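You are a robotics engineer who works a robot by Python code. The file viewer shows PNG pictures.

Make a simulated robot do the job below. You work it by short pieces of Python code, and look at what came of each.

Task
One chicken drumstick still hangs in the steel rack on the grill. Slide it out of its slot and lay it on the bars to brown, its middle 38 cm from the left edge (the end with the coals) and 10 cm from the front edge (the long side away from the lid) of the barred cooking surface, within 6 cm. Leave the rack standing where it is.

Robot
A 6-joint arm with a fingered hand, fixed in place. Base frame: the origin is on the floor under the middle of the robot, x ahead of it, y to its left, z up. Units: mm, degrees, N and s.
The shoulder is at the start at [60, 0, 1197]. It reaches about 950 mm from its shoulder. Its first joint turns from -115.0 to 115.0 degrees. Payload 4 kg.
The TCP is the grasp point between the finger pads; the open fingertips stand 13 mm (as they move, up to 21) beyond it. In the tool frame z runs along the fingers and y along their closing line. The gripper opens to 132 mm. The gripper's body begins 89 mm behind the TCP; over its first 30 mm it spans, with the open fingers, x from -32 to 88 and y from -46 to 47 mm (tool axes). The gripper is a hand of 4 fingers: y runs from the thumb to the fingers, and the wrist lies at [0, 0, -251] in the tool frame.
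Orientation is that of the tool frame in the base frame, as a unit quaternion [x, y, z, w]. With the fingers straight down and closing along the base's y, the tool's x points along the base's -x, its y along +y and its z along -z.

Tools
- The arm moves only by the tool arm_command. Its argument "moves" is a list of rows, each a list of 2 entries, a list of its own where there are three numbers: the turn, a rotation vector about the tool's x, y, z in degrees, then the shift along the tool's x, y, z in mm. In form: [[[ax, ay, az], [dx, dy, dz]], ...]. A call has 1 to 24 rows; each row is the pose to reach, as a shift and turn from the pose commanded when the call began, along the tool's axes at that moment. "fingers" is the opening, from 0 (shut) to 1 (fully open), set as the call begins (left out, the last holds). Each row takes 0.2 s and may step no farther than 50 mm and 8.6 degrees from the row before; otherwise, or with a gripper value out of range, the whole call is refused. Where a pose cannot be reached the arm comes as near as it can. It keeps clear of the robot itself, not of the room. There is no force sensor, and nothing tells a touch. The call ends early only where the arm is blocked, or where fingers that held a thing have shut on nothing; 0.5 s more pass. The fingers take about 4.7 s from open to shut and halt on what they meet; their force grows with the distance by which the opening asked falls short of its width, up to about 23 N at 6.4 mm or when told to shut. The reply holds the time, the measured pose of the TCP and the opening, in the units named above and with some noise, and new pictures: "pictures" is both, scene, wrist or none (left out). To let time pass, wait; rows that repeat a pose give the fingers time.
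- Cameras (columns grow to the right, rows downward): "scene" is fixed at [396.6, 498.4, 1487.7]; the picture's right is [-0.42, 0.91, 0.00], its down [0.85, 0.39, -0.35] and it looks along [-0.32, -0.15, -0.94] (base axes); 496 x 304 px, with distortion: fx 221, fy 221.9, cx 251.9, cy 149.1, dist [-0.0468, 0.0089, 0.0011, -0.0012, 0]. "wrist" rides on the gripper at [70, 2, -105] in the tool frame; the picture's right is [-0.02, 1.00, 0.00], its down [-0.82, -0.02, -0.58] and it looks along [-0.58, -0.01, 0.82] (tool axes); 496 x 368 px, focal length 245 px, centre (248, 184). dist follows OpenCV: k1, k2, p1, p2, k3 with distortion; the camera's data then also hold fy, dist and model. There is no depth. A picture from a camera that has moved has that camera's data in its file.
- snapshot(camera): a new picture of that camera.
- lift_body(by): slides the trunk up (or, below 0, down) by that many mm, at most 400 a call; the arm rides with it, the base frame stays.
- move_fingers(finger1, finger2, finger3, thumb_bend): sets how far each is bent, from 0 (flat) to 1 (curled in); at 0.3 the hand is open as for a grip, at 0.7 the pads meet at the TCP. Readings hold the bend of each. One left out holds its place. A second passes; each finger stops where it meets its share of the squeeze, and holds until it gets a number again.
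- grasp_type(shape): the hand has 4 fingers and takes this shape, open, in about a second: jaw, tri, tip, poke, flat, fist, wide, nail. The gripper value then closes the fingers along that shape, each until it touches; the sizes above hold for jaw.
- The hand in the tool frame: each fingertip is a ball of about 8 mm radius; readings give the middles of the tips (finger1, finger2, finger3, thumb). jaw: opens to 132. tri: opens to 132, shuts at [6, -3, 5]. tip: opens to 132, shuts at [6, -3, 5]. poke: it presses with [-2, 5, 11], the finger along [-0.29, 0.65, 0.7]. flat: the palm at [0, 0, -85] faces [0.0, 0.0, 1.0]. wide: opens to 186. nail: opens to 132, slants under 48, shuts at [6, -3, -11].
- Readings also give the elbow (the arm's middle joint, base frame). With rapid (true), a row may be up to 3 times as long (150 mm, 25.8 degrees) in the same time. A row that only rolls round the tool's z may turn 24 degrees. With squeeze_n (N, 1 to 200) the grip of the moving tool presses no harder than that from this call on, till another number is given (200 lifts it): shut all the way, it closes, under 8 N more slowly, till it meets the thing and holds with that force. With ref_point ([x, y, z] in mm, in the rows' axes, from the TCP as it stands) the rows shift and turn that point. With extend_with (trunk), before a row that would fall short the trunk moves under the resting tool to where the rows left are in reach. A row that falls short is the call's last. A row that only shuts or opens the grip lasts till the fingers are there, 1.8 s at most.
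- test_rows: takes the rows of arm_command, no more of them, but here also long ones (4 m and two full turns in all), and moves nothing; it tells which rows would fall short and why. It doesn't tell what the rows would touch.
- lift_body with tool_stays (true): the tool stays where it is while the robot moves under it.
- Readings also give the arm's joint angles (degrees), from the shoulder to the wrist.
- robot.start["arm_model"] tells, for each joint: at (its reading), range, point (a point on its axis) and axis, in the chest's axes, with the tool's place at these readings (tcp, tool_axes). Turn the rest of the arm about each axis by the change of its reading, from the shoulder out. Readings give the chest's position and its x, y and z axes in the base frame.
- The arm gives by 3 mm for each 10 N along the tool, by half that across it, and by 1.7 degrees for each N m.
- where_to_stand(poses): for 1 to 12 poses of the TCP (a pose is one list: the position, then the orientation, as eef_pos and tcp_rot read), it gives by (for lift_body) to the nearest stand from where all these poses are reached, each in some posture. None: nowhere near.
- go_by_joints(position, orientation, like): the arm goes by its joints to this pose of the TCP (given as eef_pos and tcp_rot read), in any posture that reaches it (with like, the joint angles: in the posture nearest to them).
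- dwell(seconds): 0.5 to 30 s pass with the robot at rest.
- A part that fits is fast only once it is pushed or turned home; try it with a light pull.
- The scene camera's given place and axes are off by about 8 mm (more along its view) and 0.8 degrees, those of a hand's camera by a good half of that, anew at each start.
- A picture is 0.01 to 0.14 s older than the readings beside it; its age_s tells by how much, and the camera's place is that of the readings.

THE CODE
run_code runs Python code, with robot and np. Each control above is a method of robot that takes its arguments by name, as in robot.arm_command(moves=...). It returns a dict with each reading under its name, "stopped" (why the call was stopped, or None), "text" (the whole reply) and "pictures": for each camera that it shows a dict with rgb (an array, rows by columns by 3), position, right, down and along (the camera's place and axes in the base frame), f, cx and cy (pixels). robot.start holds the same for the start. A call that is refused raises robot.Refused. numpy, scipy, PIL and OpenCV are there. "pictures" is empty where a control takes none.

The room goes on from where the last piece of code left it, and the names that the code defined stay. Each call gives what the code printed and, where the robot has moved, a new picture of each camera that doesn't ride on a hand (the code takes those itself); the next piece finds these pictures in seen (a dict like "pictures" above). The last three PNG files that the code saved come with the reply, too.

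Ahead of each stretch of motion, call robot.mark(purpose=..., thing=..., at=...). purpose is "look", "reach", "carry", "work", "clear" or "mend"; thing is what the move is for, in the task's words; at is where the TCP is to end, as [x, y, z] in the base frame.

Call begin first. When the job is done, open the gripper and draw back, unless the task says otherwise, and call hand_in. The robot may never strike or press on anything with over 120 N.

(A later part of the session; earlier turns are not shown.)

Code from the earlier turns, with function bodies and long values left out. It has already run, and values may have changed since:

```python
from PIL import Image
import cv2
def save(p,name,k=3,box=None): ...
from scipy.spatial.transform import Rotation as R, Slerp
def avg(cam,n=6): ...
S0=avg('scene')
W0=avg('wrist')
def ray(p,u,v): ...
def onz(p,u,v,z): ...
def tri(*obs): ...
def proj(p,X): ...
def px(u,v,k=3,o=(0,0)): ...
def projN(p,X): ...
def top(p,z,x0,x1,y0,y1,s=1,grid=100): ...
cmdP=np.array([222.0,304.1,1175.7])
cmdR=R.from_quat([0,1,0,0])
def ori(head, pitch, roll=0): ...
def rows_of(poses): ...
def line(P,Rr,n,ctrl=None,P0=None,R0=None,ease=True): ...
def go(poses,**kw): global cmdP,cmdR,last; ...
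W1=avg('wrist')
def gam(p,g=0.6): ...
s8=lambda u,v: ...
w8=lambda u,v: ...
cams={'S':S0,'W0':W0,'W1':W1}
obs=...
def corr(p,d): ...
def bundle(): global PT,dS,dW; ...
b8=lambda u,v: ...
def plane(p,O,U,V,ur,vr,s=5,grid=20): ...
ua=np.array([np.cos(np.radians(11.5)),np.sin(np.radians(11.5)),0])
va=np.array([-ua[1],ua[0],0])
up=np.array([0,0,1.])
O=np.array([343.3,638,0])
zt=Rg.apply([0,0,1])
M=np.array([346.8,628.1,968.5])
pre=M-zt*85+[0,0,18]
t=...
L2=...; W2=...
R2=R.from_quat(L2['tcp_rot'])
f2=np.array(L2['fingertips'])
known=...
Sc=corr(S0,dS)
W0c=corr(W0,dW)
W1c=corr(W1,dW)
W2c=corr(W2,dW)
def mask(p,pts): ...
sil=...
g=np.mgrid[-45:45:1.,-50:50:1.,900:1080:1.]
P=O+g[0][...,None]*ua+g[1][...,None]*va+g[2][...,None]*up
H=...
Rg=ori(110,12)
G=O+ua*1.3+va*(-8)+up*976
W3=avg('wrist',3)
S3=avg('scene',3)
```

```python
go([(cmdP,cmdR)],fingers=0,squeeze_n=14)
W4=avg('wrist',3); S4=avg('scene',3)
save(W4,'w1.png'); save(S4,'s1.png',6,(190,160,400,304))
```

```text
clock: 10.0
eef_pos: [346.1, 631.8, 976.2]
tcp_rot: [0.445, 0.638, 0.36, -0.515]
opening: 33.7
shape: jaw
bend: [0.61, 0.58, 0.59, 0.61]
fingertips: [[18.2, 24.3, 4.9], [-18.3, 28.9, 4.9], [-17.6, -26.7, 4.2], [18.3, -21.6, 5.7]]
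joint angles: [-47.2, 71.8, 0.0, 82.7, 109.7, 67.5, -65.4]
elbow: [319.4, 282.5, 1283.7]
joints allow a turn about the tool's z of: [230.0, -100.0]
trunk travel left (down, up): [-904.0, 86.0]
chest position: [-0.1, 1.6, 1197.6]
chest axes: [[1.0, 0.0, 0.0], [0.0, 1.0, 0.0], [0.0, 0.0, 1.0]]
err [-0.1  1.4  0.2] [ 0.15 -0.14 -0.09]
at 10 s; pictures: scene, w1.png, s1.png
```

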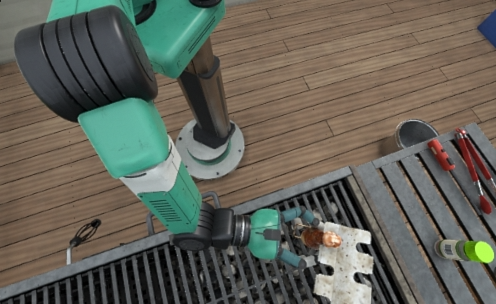

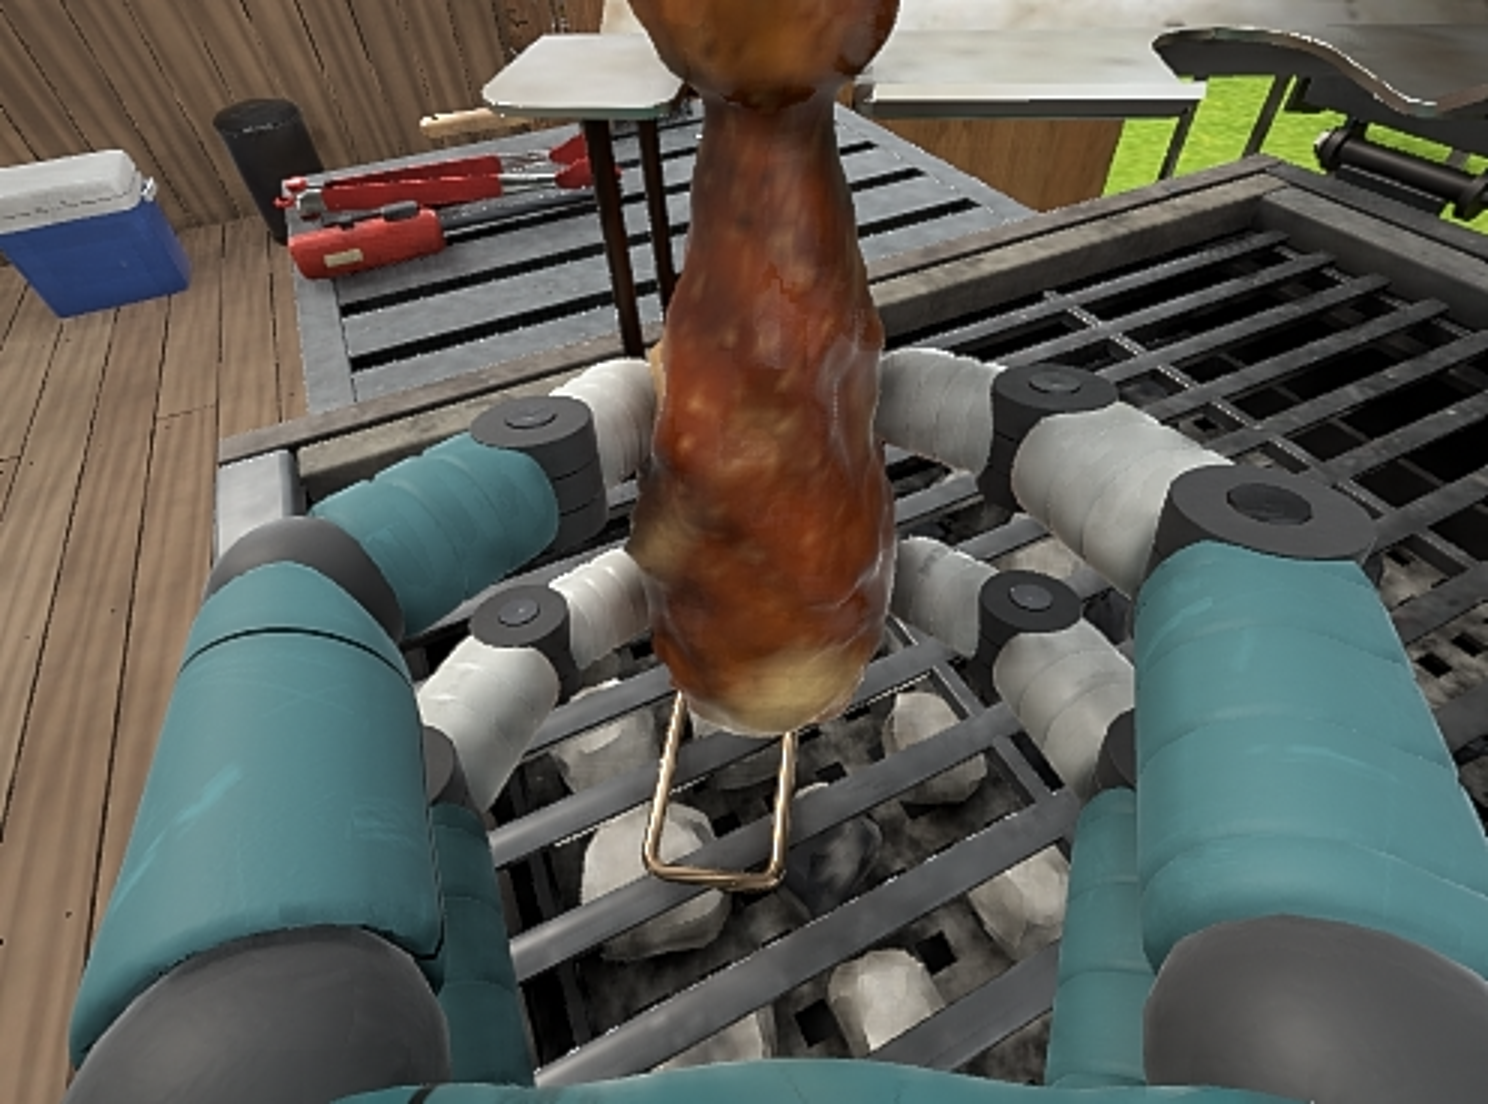

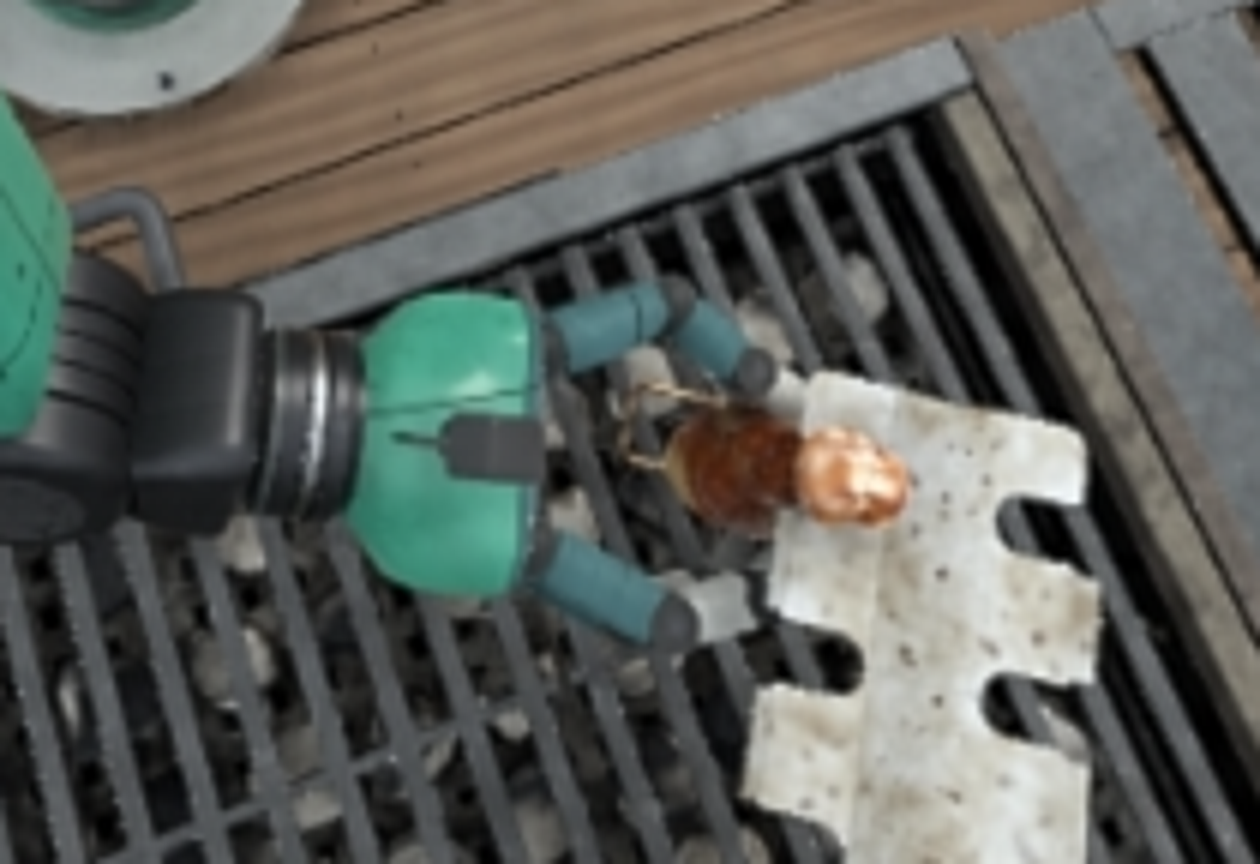

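```python
P0=cmdP.copy()
pts=[P0-va*d+up*h for d,h in [(1,1.5),(4,2.5),(8,3),(13,3.5),(19,4),(26,4),(34,4)]]
robot.mark(purpose='work',thing='chicken drumstick, out of its slot',at=pts[-1].round().tolist())
go([(p,cmdR) for p in pts])
W5=avg('wrist',3); S5=avg('scene',3); L5=last
save(W5,'w1.png'); save(S5,'s1.png',6,(190,160,400,304))
```

```text
clock: 11.9
eef_pos: [352.7, 599.5, 980.7]
tcp_rot: [0.446, 0.637, 0.361, -0.515]
opening: 34.0
shape: jaw
bend: [0.61, 0.58, 0.59, 0.61]
fingertips: [[18.2, 24.3, 4.9], [-18.3, 28.9, 4.9], [-17.6, -26.7, 4.2], [18.3, -21.6, 5.7]]
joint angles: [-44.2, 69.6, 0.0, 88.4, 108.1, 69.8, -68.7]
elbow: [332.9, 262.9, 1297.5]
joints allow a turn about the tool's z of: [240.0, -100.0]
trunk travel left (down, up): [-904.0, 86.0]
chest position: [-0.1, 1.6, 1197.6]
chest axes: [[1.0, 0.0, 0.0], [0.0, 1.0, -0.0001], [0.0, 0.0001, 1.0]]
err [-0.2  2.4  0.7] [-0.03 -0.07 -0.03]
at 12 s; pictures: scene, w1.png, s1.png
```

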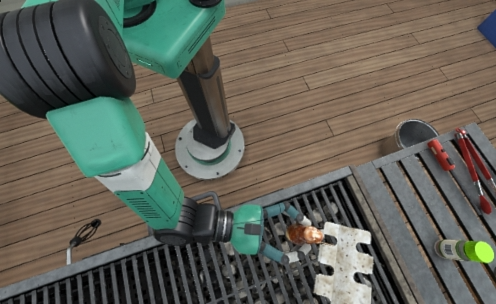

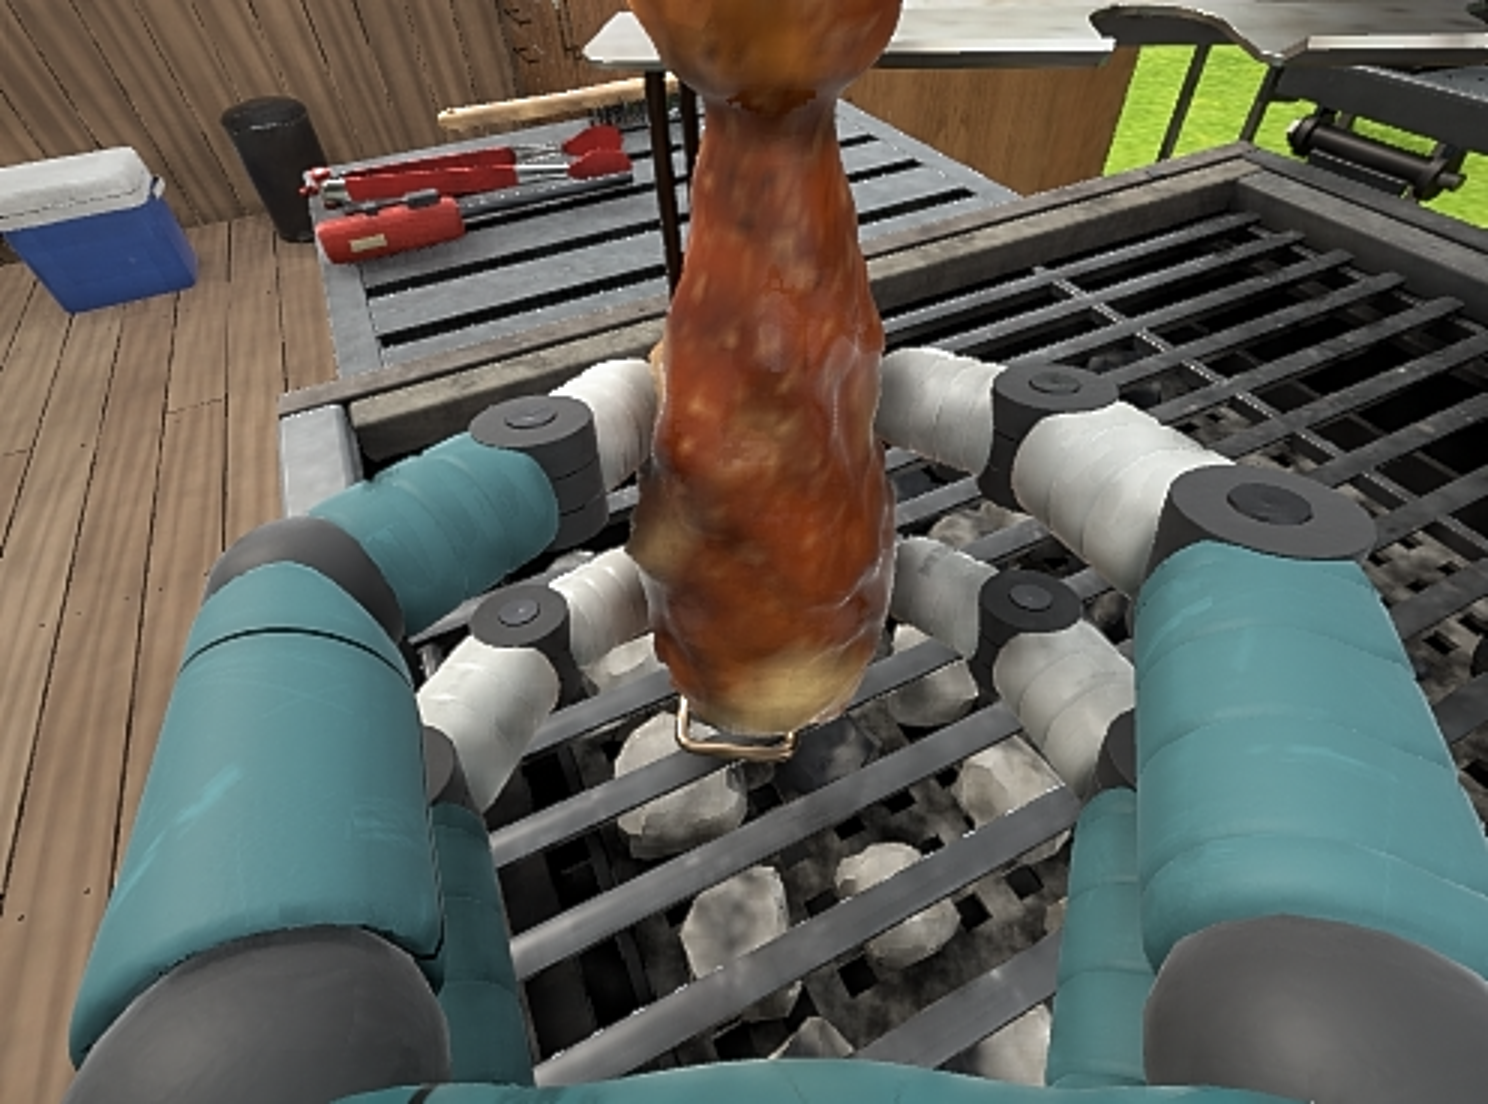

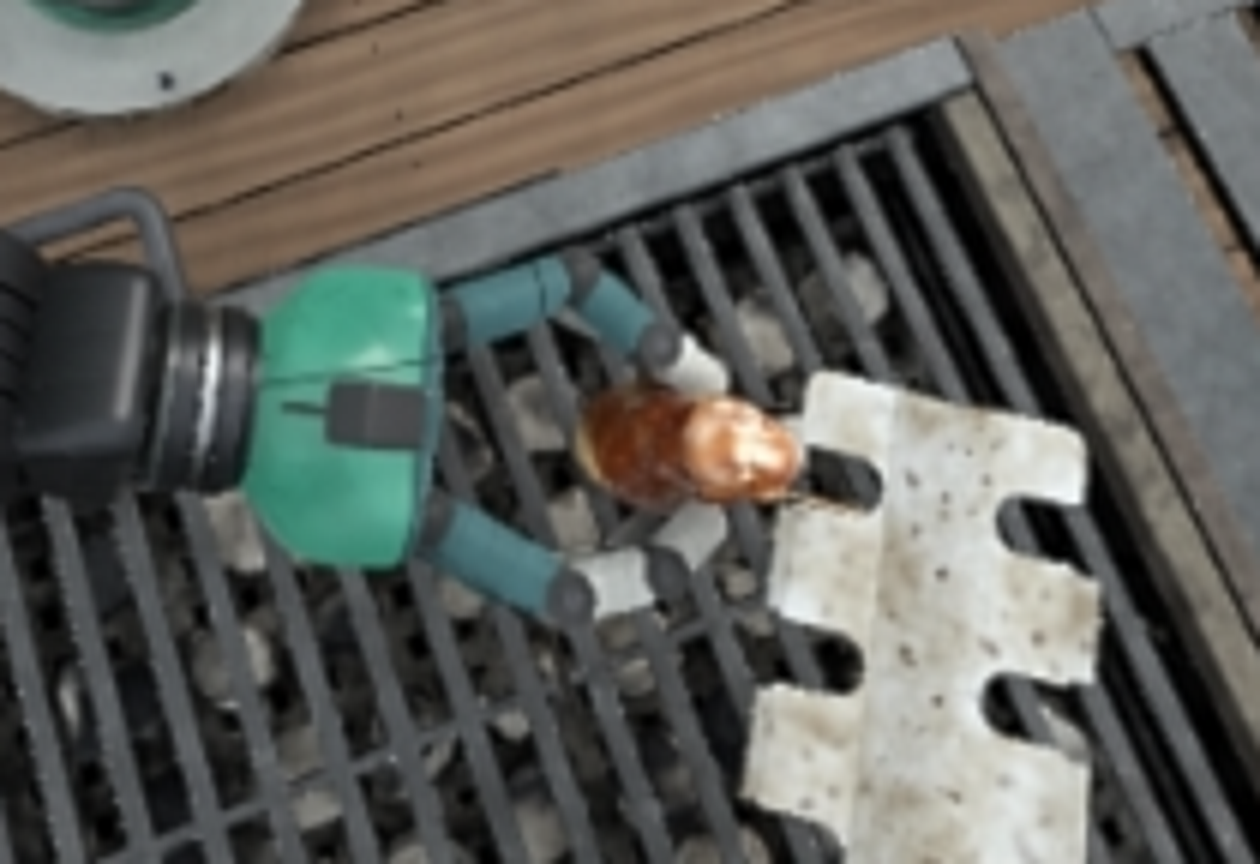

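```python
W3c=corr(W3,dW); W5c=corr(W5,dW)
def patch(p,z,x0,x1,y0,y1):
    X,Y=np.meshgrid(np.arange(x0,x1,1.),np.arange(y0,y1,1.)); u,v=projN(p,np.stack([X,Y,np.full_like(X,z)],-1))
    a=cv2.remap(cv2.cvtColor(p['rgb'],cv2.COLOR_RGB2GRAY),u.astype('f4'),v.astype('f4'),cv2.INTER_LINEAR).astype(float)
    m=np.median(a); a=cv2.GaussianBlur(np.exp(-((a-m)/18)**2),(0,0),1.5); return (a-a.mean())/a.std()
for z in range(866,900,2):
    bx=(385,430,560,680)
    print(z,round((patch(W1c,z,*bx)*patch(W2c,z,*bx)).mean(),2),round((patch(Sc,z,370,450,490,600)*patch(W1c,z,370,450,490,600)).mean(),2),round((patch(Sc,z,500,560,370,460)*patch(W0c,z,500,560,370,460)).mean(),2))
print('foot',tri((W2c,*px(683,626)),(W3c,*px(652,868)),(W5c,*px(683,745))),tri((W2c,*px(767,632)),(W3c,*px(776,884)),(W5c,*px(788,753))))
zb=882
e1=np.array([onz(W1c,*px(*q),zb) for q in [(548,298),(575,328),(600,360),(625,394),(651,428),(678,464),(707,501),(735,540),(766,583),(799,624),(832,668),(868,714),(905,763),(943,812),(983,866),(1025,923)]])
e2=np.array([onz(W2c,*px(*q),zb) for q in [(515,712),(535,782),(560,865),(588,960),(618,1065)]])
print(e1[:,:2].round(),e2[:,:2].round(),onz(Sc,*s8(555,175),zb))
ex=e1[-1]-e1[0]; ex/=np.linalg.norm(ex); ey=np.array([-ex[1],ex[0],0]); print(ex,np.degrees(np.arctan2(ex[1],ex[0])))
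C0=e1[0]-ex*6
T=C0+380*ex+100*ey; print('target',T)
ims=[plane(p,C0,ex,ey,(-80,1000),(-60,540),1,100) for p in (W1c,W0c)]
Image.fromarray(np.vstack(ims)).save('a.png')
```

```text
866 0.44 0.3 0.2
868 0.48 0.32 0.23
870 0.51 0.32 0.25
872 0.53 0.34 0.3
874 0.56 0.36 0.32
876 0.58 0.37 0.34
878 0.61 0.4 0.35
880 0.6 0.41 0.37
882 0.62 0.43 0.37
884 0.61 0.43 0.36
886 0.61 0.44 0.33
888 0.61 0.44 0.3
890 0.58 0.43 0.26
892 0.57 0.44 0.22
894 0.52 0.42 0.19
896 0.49 0.41 0.18
898 0.45 0.4 0.12
foot (array([327.4, 595.1, 890.1]), [0.3, 0.1, 0.2]) (array([355.6, 600.3, 892.6]), [0.3, 0.3, 0.6])
[[172. 664.]
 [193. 646.]
 [212. 628.]
 [230. 608.]
 [249. 590.]
 [267. 571.]
 [286. 553.]
 [304. 534.]
 [323. 514.]
 [342. 496.]
 [361. 477.]
 [380. 458.]
 [399. 439.]
 [417. 421.]
 [436. 402.]
 [454. 383.]] [[284. 551.]
 [303. 532.]
 [322. 513.]
 [341. 493.]
 [359. 475.]] [172.41658521 664.76750303 882.        ]
[ 0.70846079 -0.70575017  0.        ] -44.89018109454287
target [507.48231754 471.07720182 882.        ]
at 12 s; pictures: a.png
```

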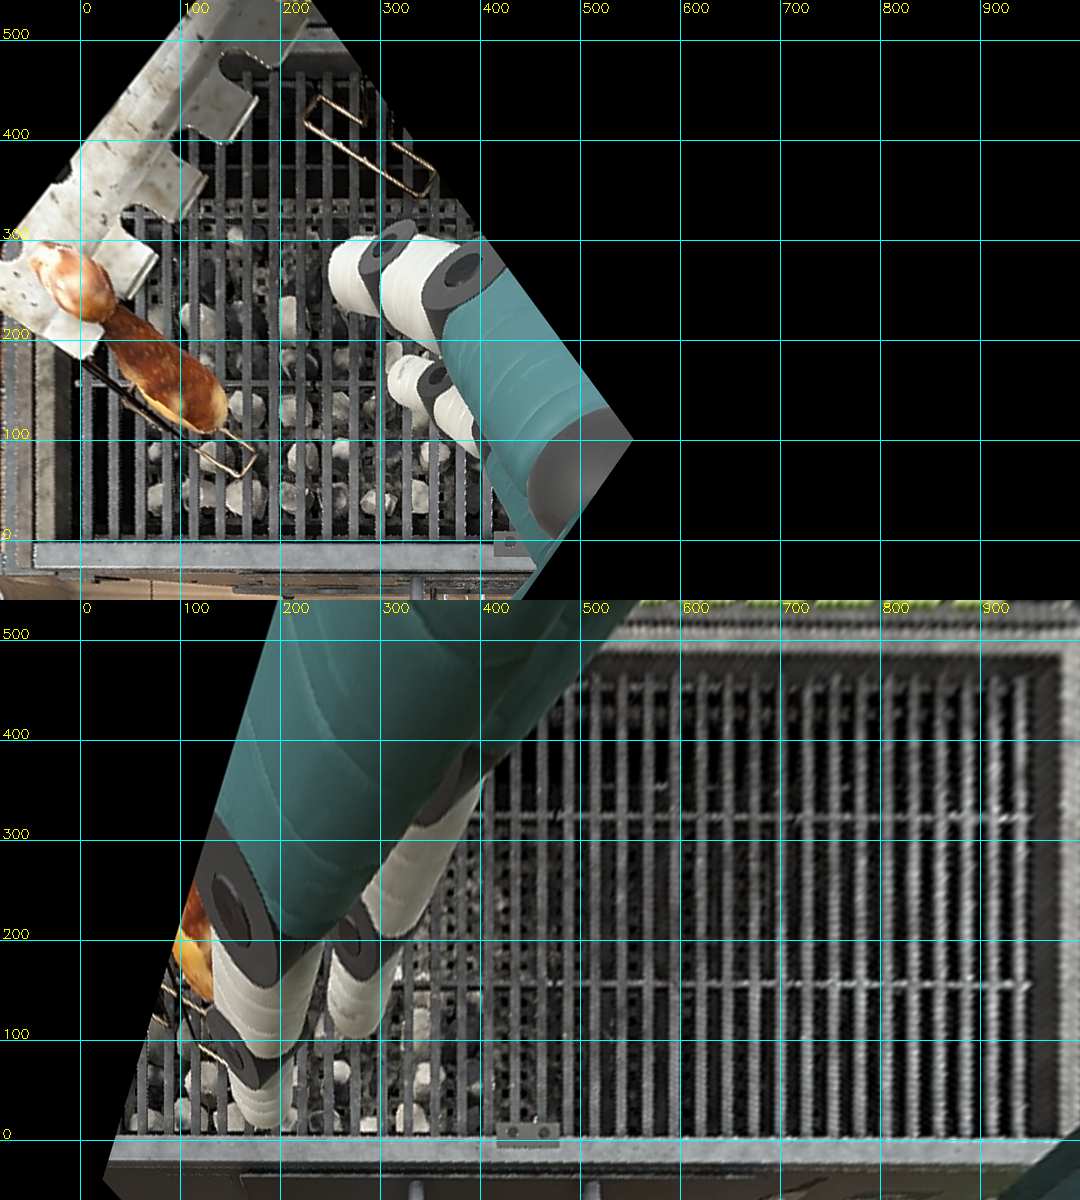

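```python
Rf=ori(135,103); Hh=np.array([516,462.5,936.])
n=22; path=[]; P0=cmdP.copy(); c1=P0-va*90+up*10; c2=Hh+[-20,0,70]
for i in range(1,n+1):
    t=i/n; s=0.6*t+0.4*(3*t*t-2*t**3)
    p=(1-s)**3*P0+3*(1-s)**2*s*c1+3*(1-s)*s*s*c2+s**3*Hh
    q=min(t/0.96,1); q=3*q*q-2*q**3
    path.append((p,ori(110+25*q,12+91*q)))
kn=Rg.inv().apply(np.array([343.3,638,1051])-G); bt=Rg.inv().apply(O-va*8+up*952-G)
for p,r in path[::2]:
    print(p.round(),'knuckle v',round((p+r.apply(kn)-O)@va),'z',round((p+r.apply(kn))[2]),'cam v',round((p+r.apply([88,0,-89])-O)@va),'wrist',(p+r.apply([0,0,-251])).round(),'meat z',round((p+r.apply(bt))[2]))
print(robot.test_rows(moves=rows_of(path+[(Hh-up*28,Rf)]))['text'])
```

```text
[355. 589. 981.] knuckle v -41 z 1056 cam v -117 wrist [ 439.  359. 1036.] meat z 957
[362. 571. 983.] knuckle v -55 z 1057 cam v -127 wrist [ 449.  348. 1056.] meat z 959
[373. 552. 986.] knuckle v -67 z 1057 cam v -133 wrist [ 464.  343. 1091.] meat z 962
[390. 532. 988.] knuckle v -78 z 1054 cam v -134 wrist [ 481.  348. 1133.] meat z 966
[411. 513. 989.] knuckle v -88 z 1045 cam v -131 wrist [ 495.  366. 1174.] meat z 969
[434. 497. 988.] knuckle v -99 z 1032 cam v -126 wrist [ 502.  393. 1206.] meat z 972
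[457. 484. 984.] knuckle v -111 z 1013 cam v -121 wrist [ 501.  425. 1224.] meat z 972
[478. 474. 977.] knuckle v -123 z 992 cam v -118 wrist [ 493.  455. 1227.] meat z 970
[495. 467. 967.] knuckle v -133 z 970 cam v -117 wrist [ 483.  480. 1217.] meat z 964
[507. 464. 955.] knuckle v -140 z 949 cam v -117 wrist [ 475.  496. 1202.] meat z 954
[514. 463. 942.] knuckle v -144 z 933 cam v -118 wrist [ 474.  503. 1187.] meat z 942
every row is in reach
fingertips at the last pose, as now bent (base frame): [[521.0, 491.0, 899.0], [549.0, 469.0, 907.0], [511.0, 431.0, 908.0], [489.0, 460.0, 899.0]]
at 12 s; pictures: scene
```

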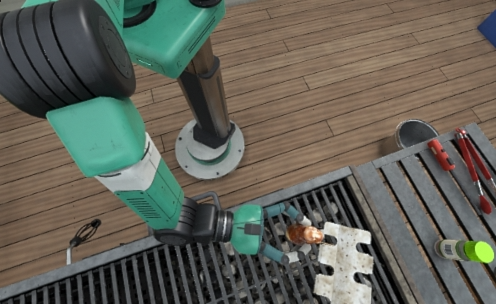

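```python
robot.mark(purpose='carry',thing='chicken drumstick',at=[516,462,912])
go(path)
W6=avg('wrist',4); S6=avg('scene',4); L6=last
save(W6,'w1.png'); save(S6,'s1.png',6,(150,160,400,304))
```

```text
clock: 16.8
eef_pos: [515.2, 462.2, 934.8]
tcp_rot: [0.379, 0.918, -0.043, 0.105]
opening: 33.7
shape: jaw
bend: [0.61, 0.58, 0.59, 0.61]
fingertips: [[18.2, 24.3, 4.9], [-18.3, 28.9, 4.9], [-17.6, -26.7, 4.2], [18.3, -21.6, 5.7]]
joint angles: [-50.4, 68.5, 0.0, 53.1, -14.9, 60.5, 12.7]
elbow: [299.9, 289.9, 1303.0]
joints allow a turn about the tool's z of: [160.0, -180.0]
trunk travel left (down, up): [-904.0, 86.0]
chest position: [-0.2, 1.5, 1197.6]
chest axes: [[1.0, 0.0, 0.0001], [0.0, 1.0, 0.0], [-0.0001, 0.0, 1.0]]
err [-0.8 -0.3 -1.2] [-0.07 -0.03 -0.13]
at 17 s; pictures: scene, w1.png, s1.png
```

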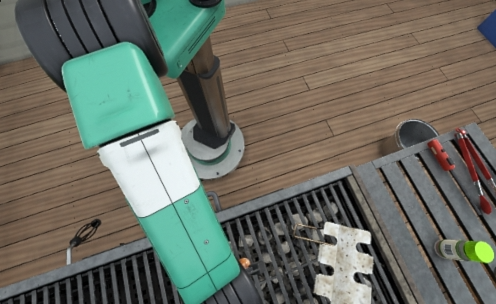

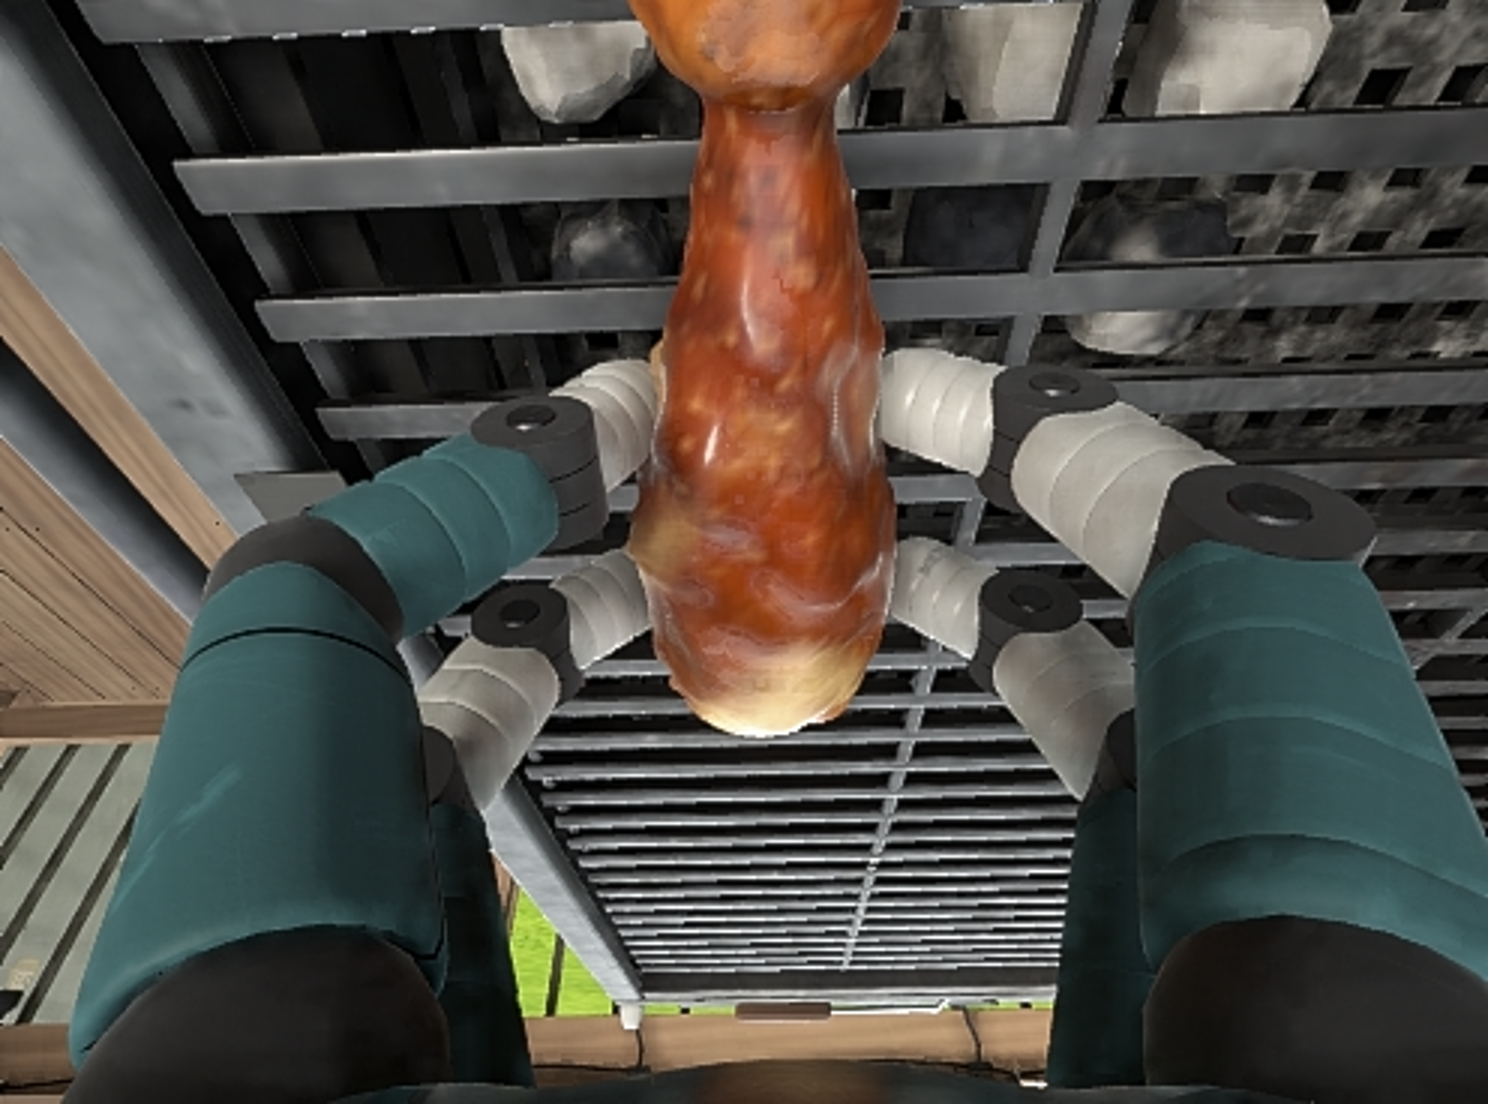

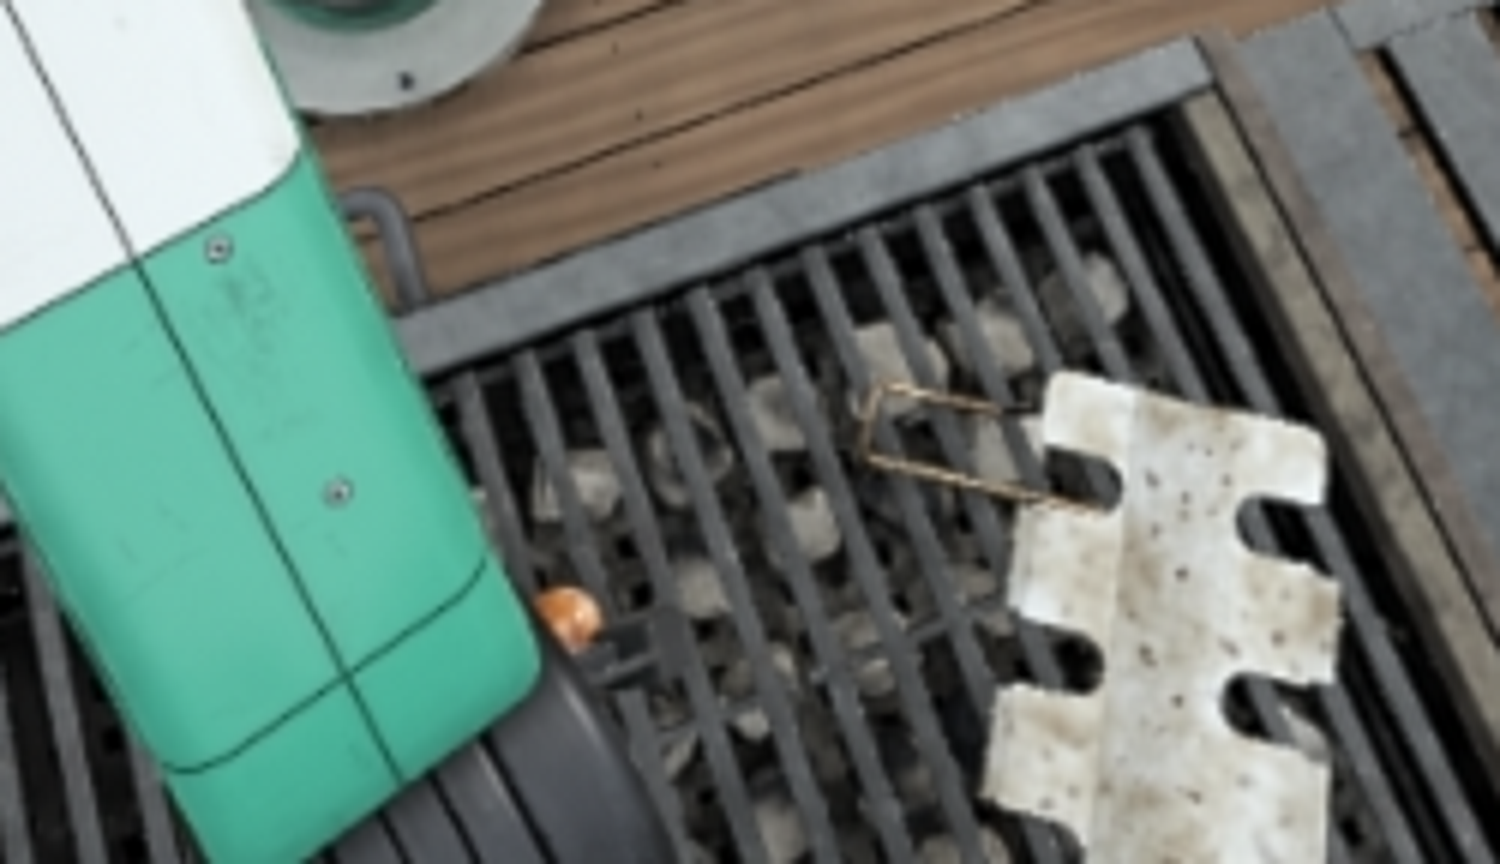

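```python
W6c=corr(W6,dW)
gf=lambda X:np.array([(X-C0)@ex,(X-C0)@ey,X[2]]).round(1)
for z in (880,884,888):
    print(z,[gf(onz(W6c,*px(*q),z))[:2] for q in [(187,186),(263,320),(324,423),(1088,150),(1038,293)]])
print(tri((W6c,*px(187,186)),(W1c,*px(905,763))),tri((W6c,*px(263,320)),(W1c,*px(943,812))),tri((W6c,*px(324,423)),(W1c,*px(983,866))))
print('knuckle centre',cmdP+cmdR.apply(kn))
Image.fromarray(np.hstack([plane(p,C0+up*3,ex,ey,(260,480),(-40,220),3,50) for p in (W6c,W0c)])).save('a.png')
```

```text
880 [array([353.5,  -6.3]), array([380.9,  -6.7]), array([408.4,  -6.5]), array([353.9, 158.6]), array([381.6, 156.9])]
884 [array([352. ,  -3.4]), array([378.7,  -3.8]), array([405.4,  -3.6]), array([352.4, 156.8]), array([379.3, 155.2])]
888 [array([350.5,  -0.4]), array([376.4,  -0.8]), array([402.3,  -0.6]), array([350.9, 155.1]), array([377. , 153.5])]
(array([407.3, 433.2, 896.1]), [12.0, 12.0]) (array([424.6, 417.1, 898.2]), [11.4, 11.4]) (array([442. , 400. , 898.2]), [10.6, 10.6])
knuckle centre [463.00207572 515.35191333 926.5880247 ]
at 17 s; pictures: a.png
```

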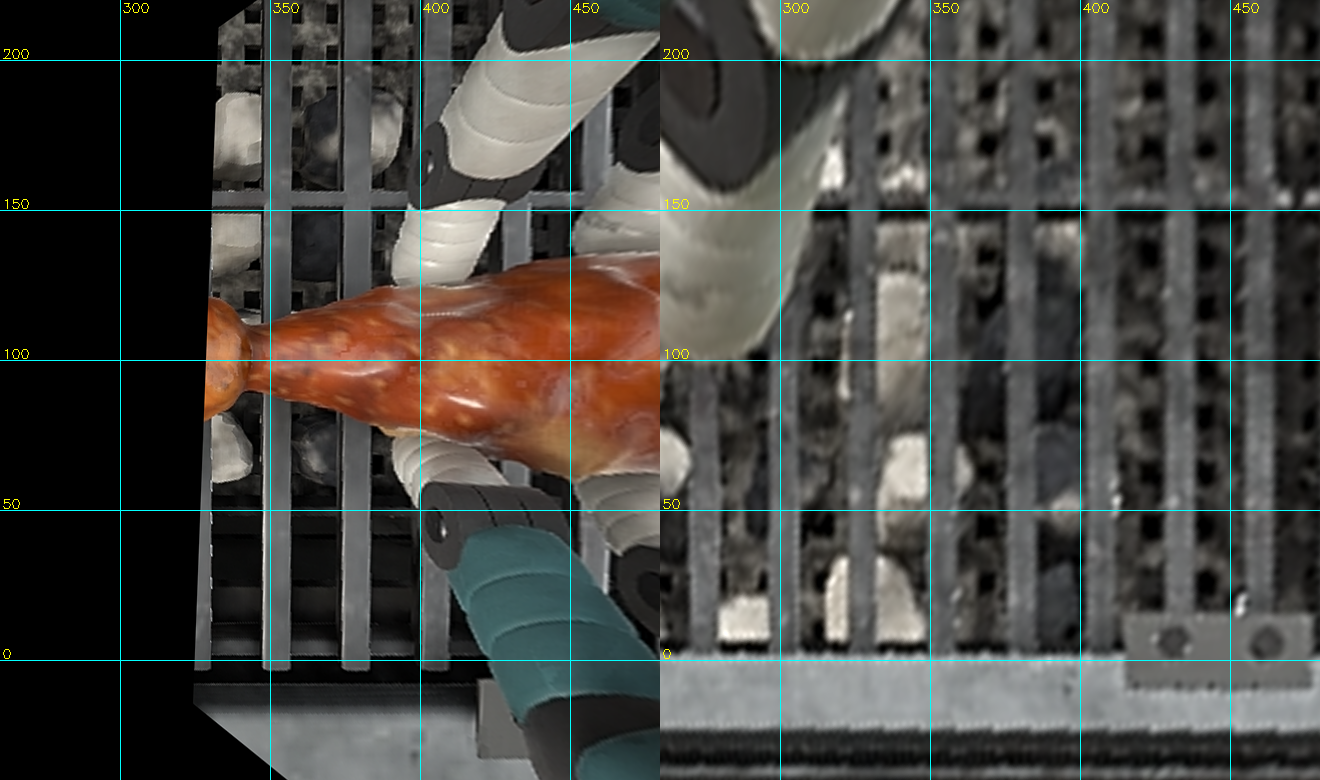

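```python
P0=cmdP.copy()
go([(P0-up*d,cmdR) for d in (7,14,19,22.5,25)])
W7=avg('wrist',4); L7=last
save(W7,'w1.png')
def shift(A,B):
    a=cv2.cvtColor(A['rgb'],cv2.COLOR_RGB2GRAY); b=cv2.cvtColor(B['rgb'],cv2.COLOR_RGB2GRAY)
    p=np.float32([[255,20],[256,36],[256,70],[256,140],[250,185],[258,225]]).reshape(-1,1,2)
    q,st,_=cv2.calcOpticalFlowPyrLK(a,b,p,None,winSize=(25,25),maxLevel=0); return (q-p).reshape(-1,2).round(2).tolist()
print(shift(W6,W7))
```

```text
clock: 18.3
eef_pos: [515.4, 463.8, 918.8]
tcp_rot: [0.379, 0.918, -0.043, 0.109]
opening: 34.5
shape: jaw
bend: [0.61, 0.59, 0.6, 0.61]
fingertips: [[18.6, 23.0, 5.0], [-18.0, 27.4, 3.3], [-18.1, -25.8, 2.7], [18.6, -21.9, 4.9]]
joint angles: [-50.6, 70.5, 0.0, 52.1, -15.5, 59.4, 13.6]
elbow: [301.3, 295.7, 1292.7]
joints allow a turn about the tool's z of: [160.0, -180.0]
trunk travel left (down, up): [-904.0, 86.0]
chest position: [-1.0, -0.8, 1196.6]
chest axes: [[1.0, 0.0, 0.0013], [0.0, 1.0, 0.0008], [-0.0013, -0.0008, 1.0]]
err [-0.6  1.3  7.8] [-0.24 -0.46 -0.11]
[[-2.2300000190734863, -7.659999847412109], [-1.7899999618530273, -7.460000038146973], [-1.649999976158142, -6.110000133514404], [-1.4700000286102295, -5.03000020980835], [-1.6100000143051147, -2.190000057220459], [0.47999998927116394, 1.309999942779541]]
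at 18 s; pictures: scene, w1.png
```

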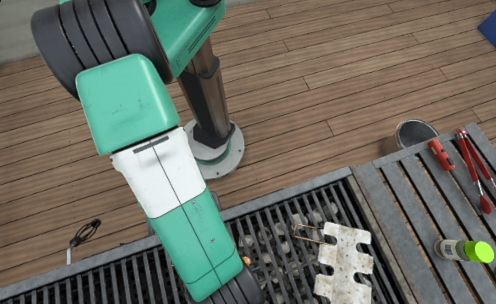

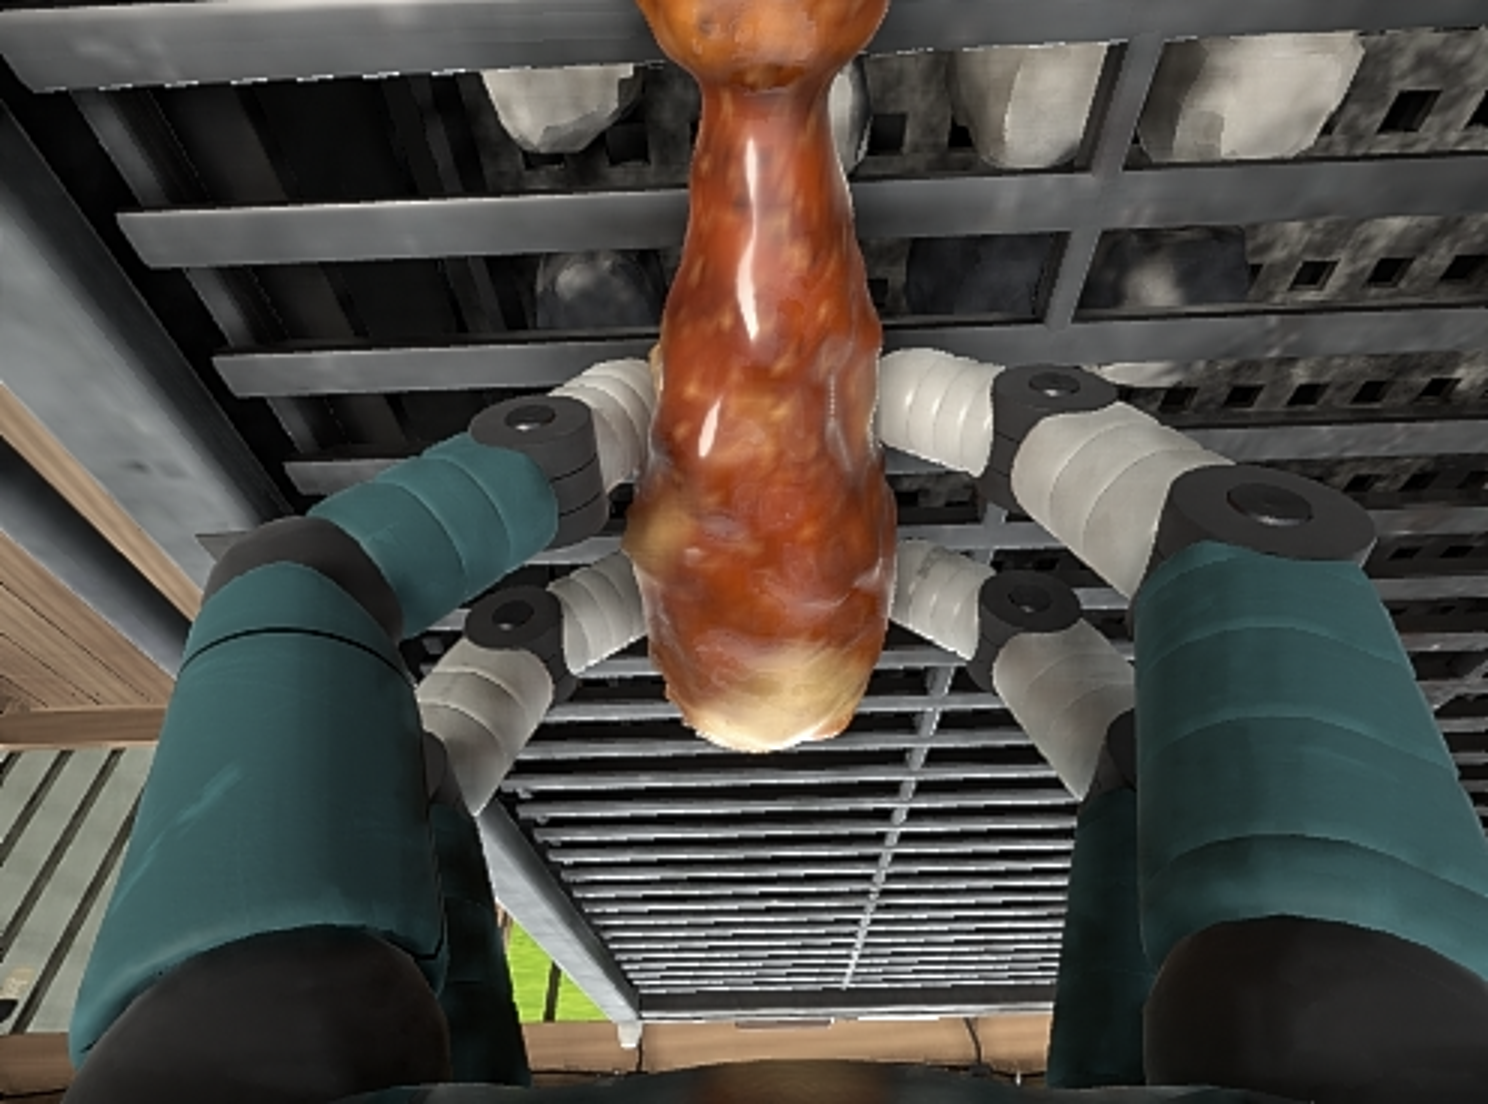

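```python
P1=cmdP+up*6
robot.mark(purpose='clear',thing='chicken drumstick',at=P1.round().tolist())
go([(P1,cmdR)]*6,fingers=0.56)
W8=avg('wrist',2); L8=last
save(W8,'w1.png')
```

```text
clock: 19.7
eef_pos: [515.4, 462.3, 916.2]
tcp_rot: [0.378, 0.919, -0.043, 0.103]
opening: 74.1
shape: jaw
bend: [0.48, 0.48, 0.47, 0.48]
fingertips: [[18.1, 45.2, 5.4], [-18.5, 44.9, 5.1], [-18.5, -45.5, 4.6], [18.2, -45.2, 4.8]]
joint angles: [-50.4, 70.5, 0.0, 52.3, -15.0, 59.3, 13.1]
elbow: [303.6, 293.2, 1290.2]
joints allow a turn about the tool's z of: [160.0, -180.0]
trunk travel left (down, up): [-904.0, 86.0]
chest position: [0.1, -0.8, 1197.3]
chest axes: [[1.0, 0.0, 0.0], [0.0, 1.0, 0.0], [0.0, 0.0, 1.0]]
err [-0.6 -0.2 -0.8] [ 0.    0.18 -0.28]
at 20 s; pictures: scene, w1.png
```

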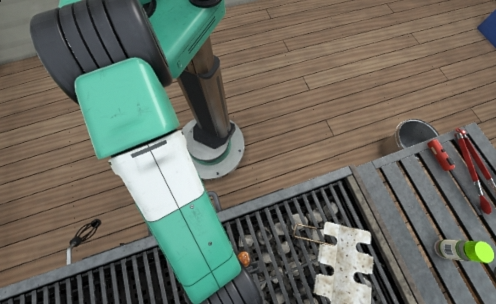

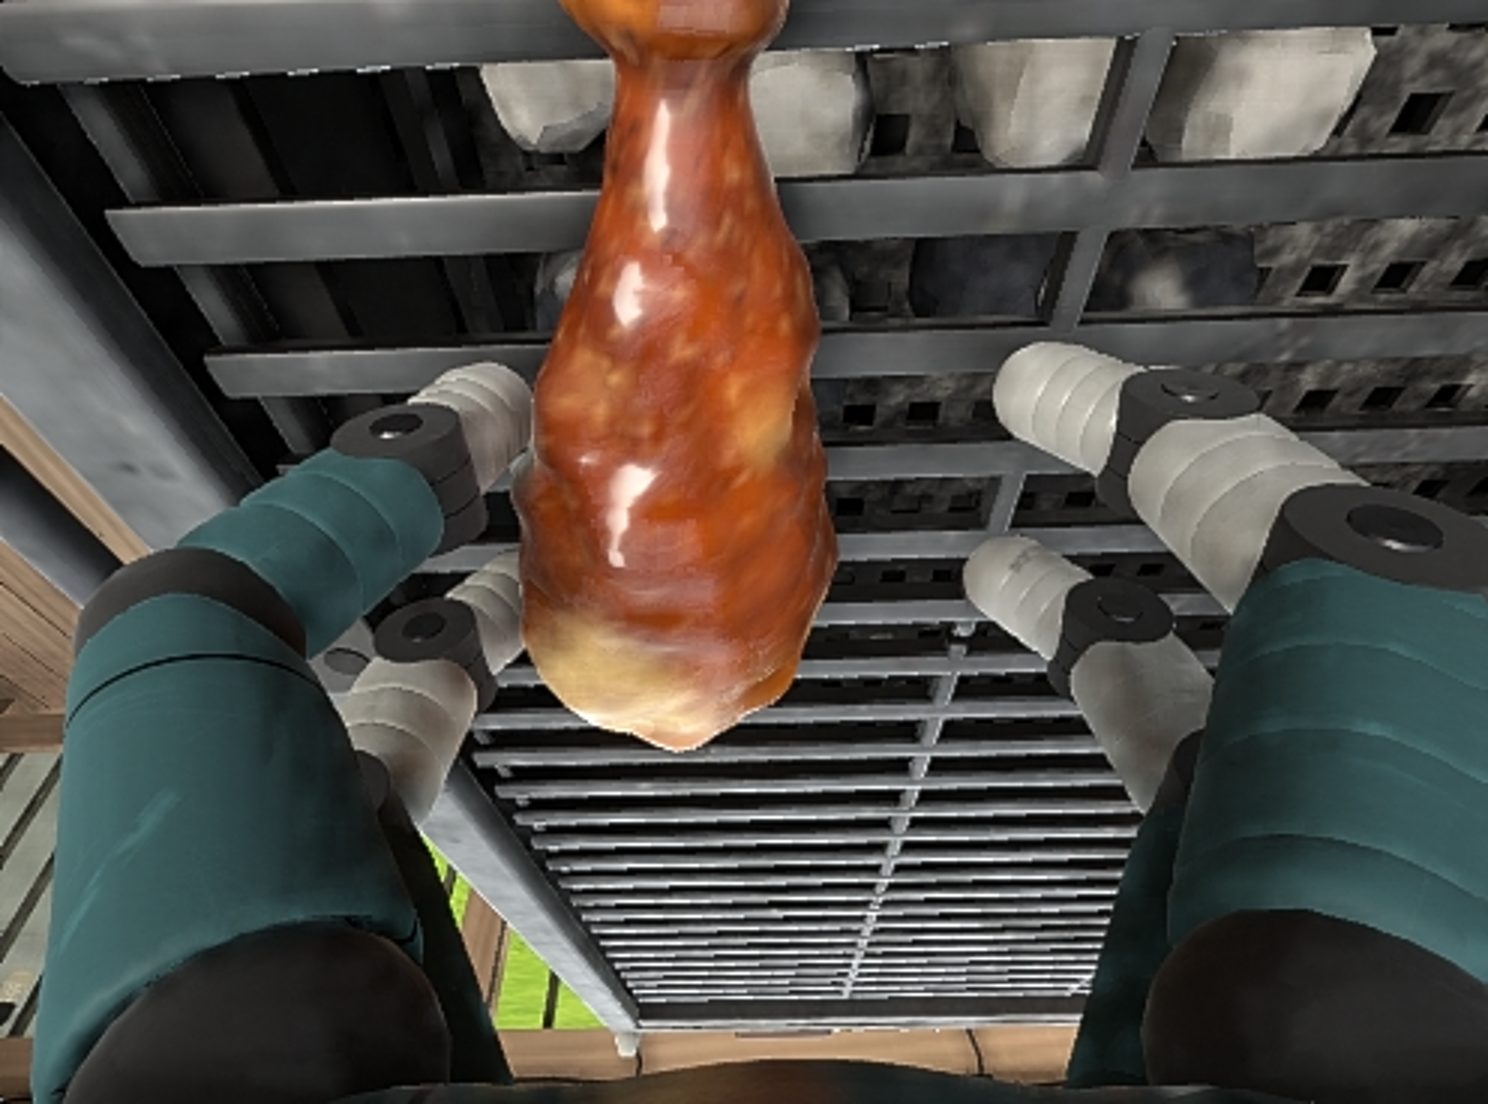

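```python
go([(cmdP,cmdR)],fingers=0.95)
W9=avg('wrist',2); L9=last
save(W9,'w1.png')
W9c=corr(W9,dW)
Image.fromarray(plane(W9c,C0+up*24,ex,ey,(280,480),(-20,180),4,20)).save('a.png')
```

```text
clock: 20.7
eef_pos: [515.4, 462.3, 916.4]
tcp_rot: [0.378, 0.919, -0.043, 0.103]
opening: 126.4
shape: jaw
bend: [0.32, 0.32, 0.32, 0.32]
fingertips: [[18.3, 71.7, 4.9], [-17.7, 71.1, 5.5], [-17.3, -70.2, 4.5], [18.2, -70.9, 6.0]]
joint angles: [-50.4, 70.4, 0.0, 52.3, -15.0, 59.3, 13.1]
elbow: [300.2, 291.4, 1293.2]
joints allow a turn about the tool's z of: [160.0, -180.0]
trunk travel left (down, up): [-904.0, 86.0]
chest position: [0.1, -0.8, 1197.3]
chest axes: [[1.0, 0.0, 0.0], [0.0, 1.0, 0.0], [0.0, 0.0, 1.0]]
err [-0.6 -0.2 -0.6] [ 0.    0.18 -0.28]
at 21 s; pictures: scene, w1.png, a.png
```

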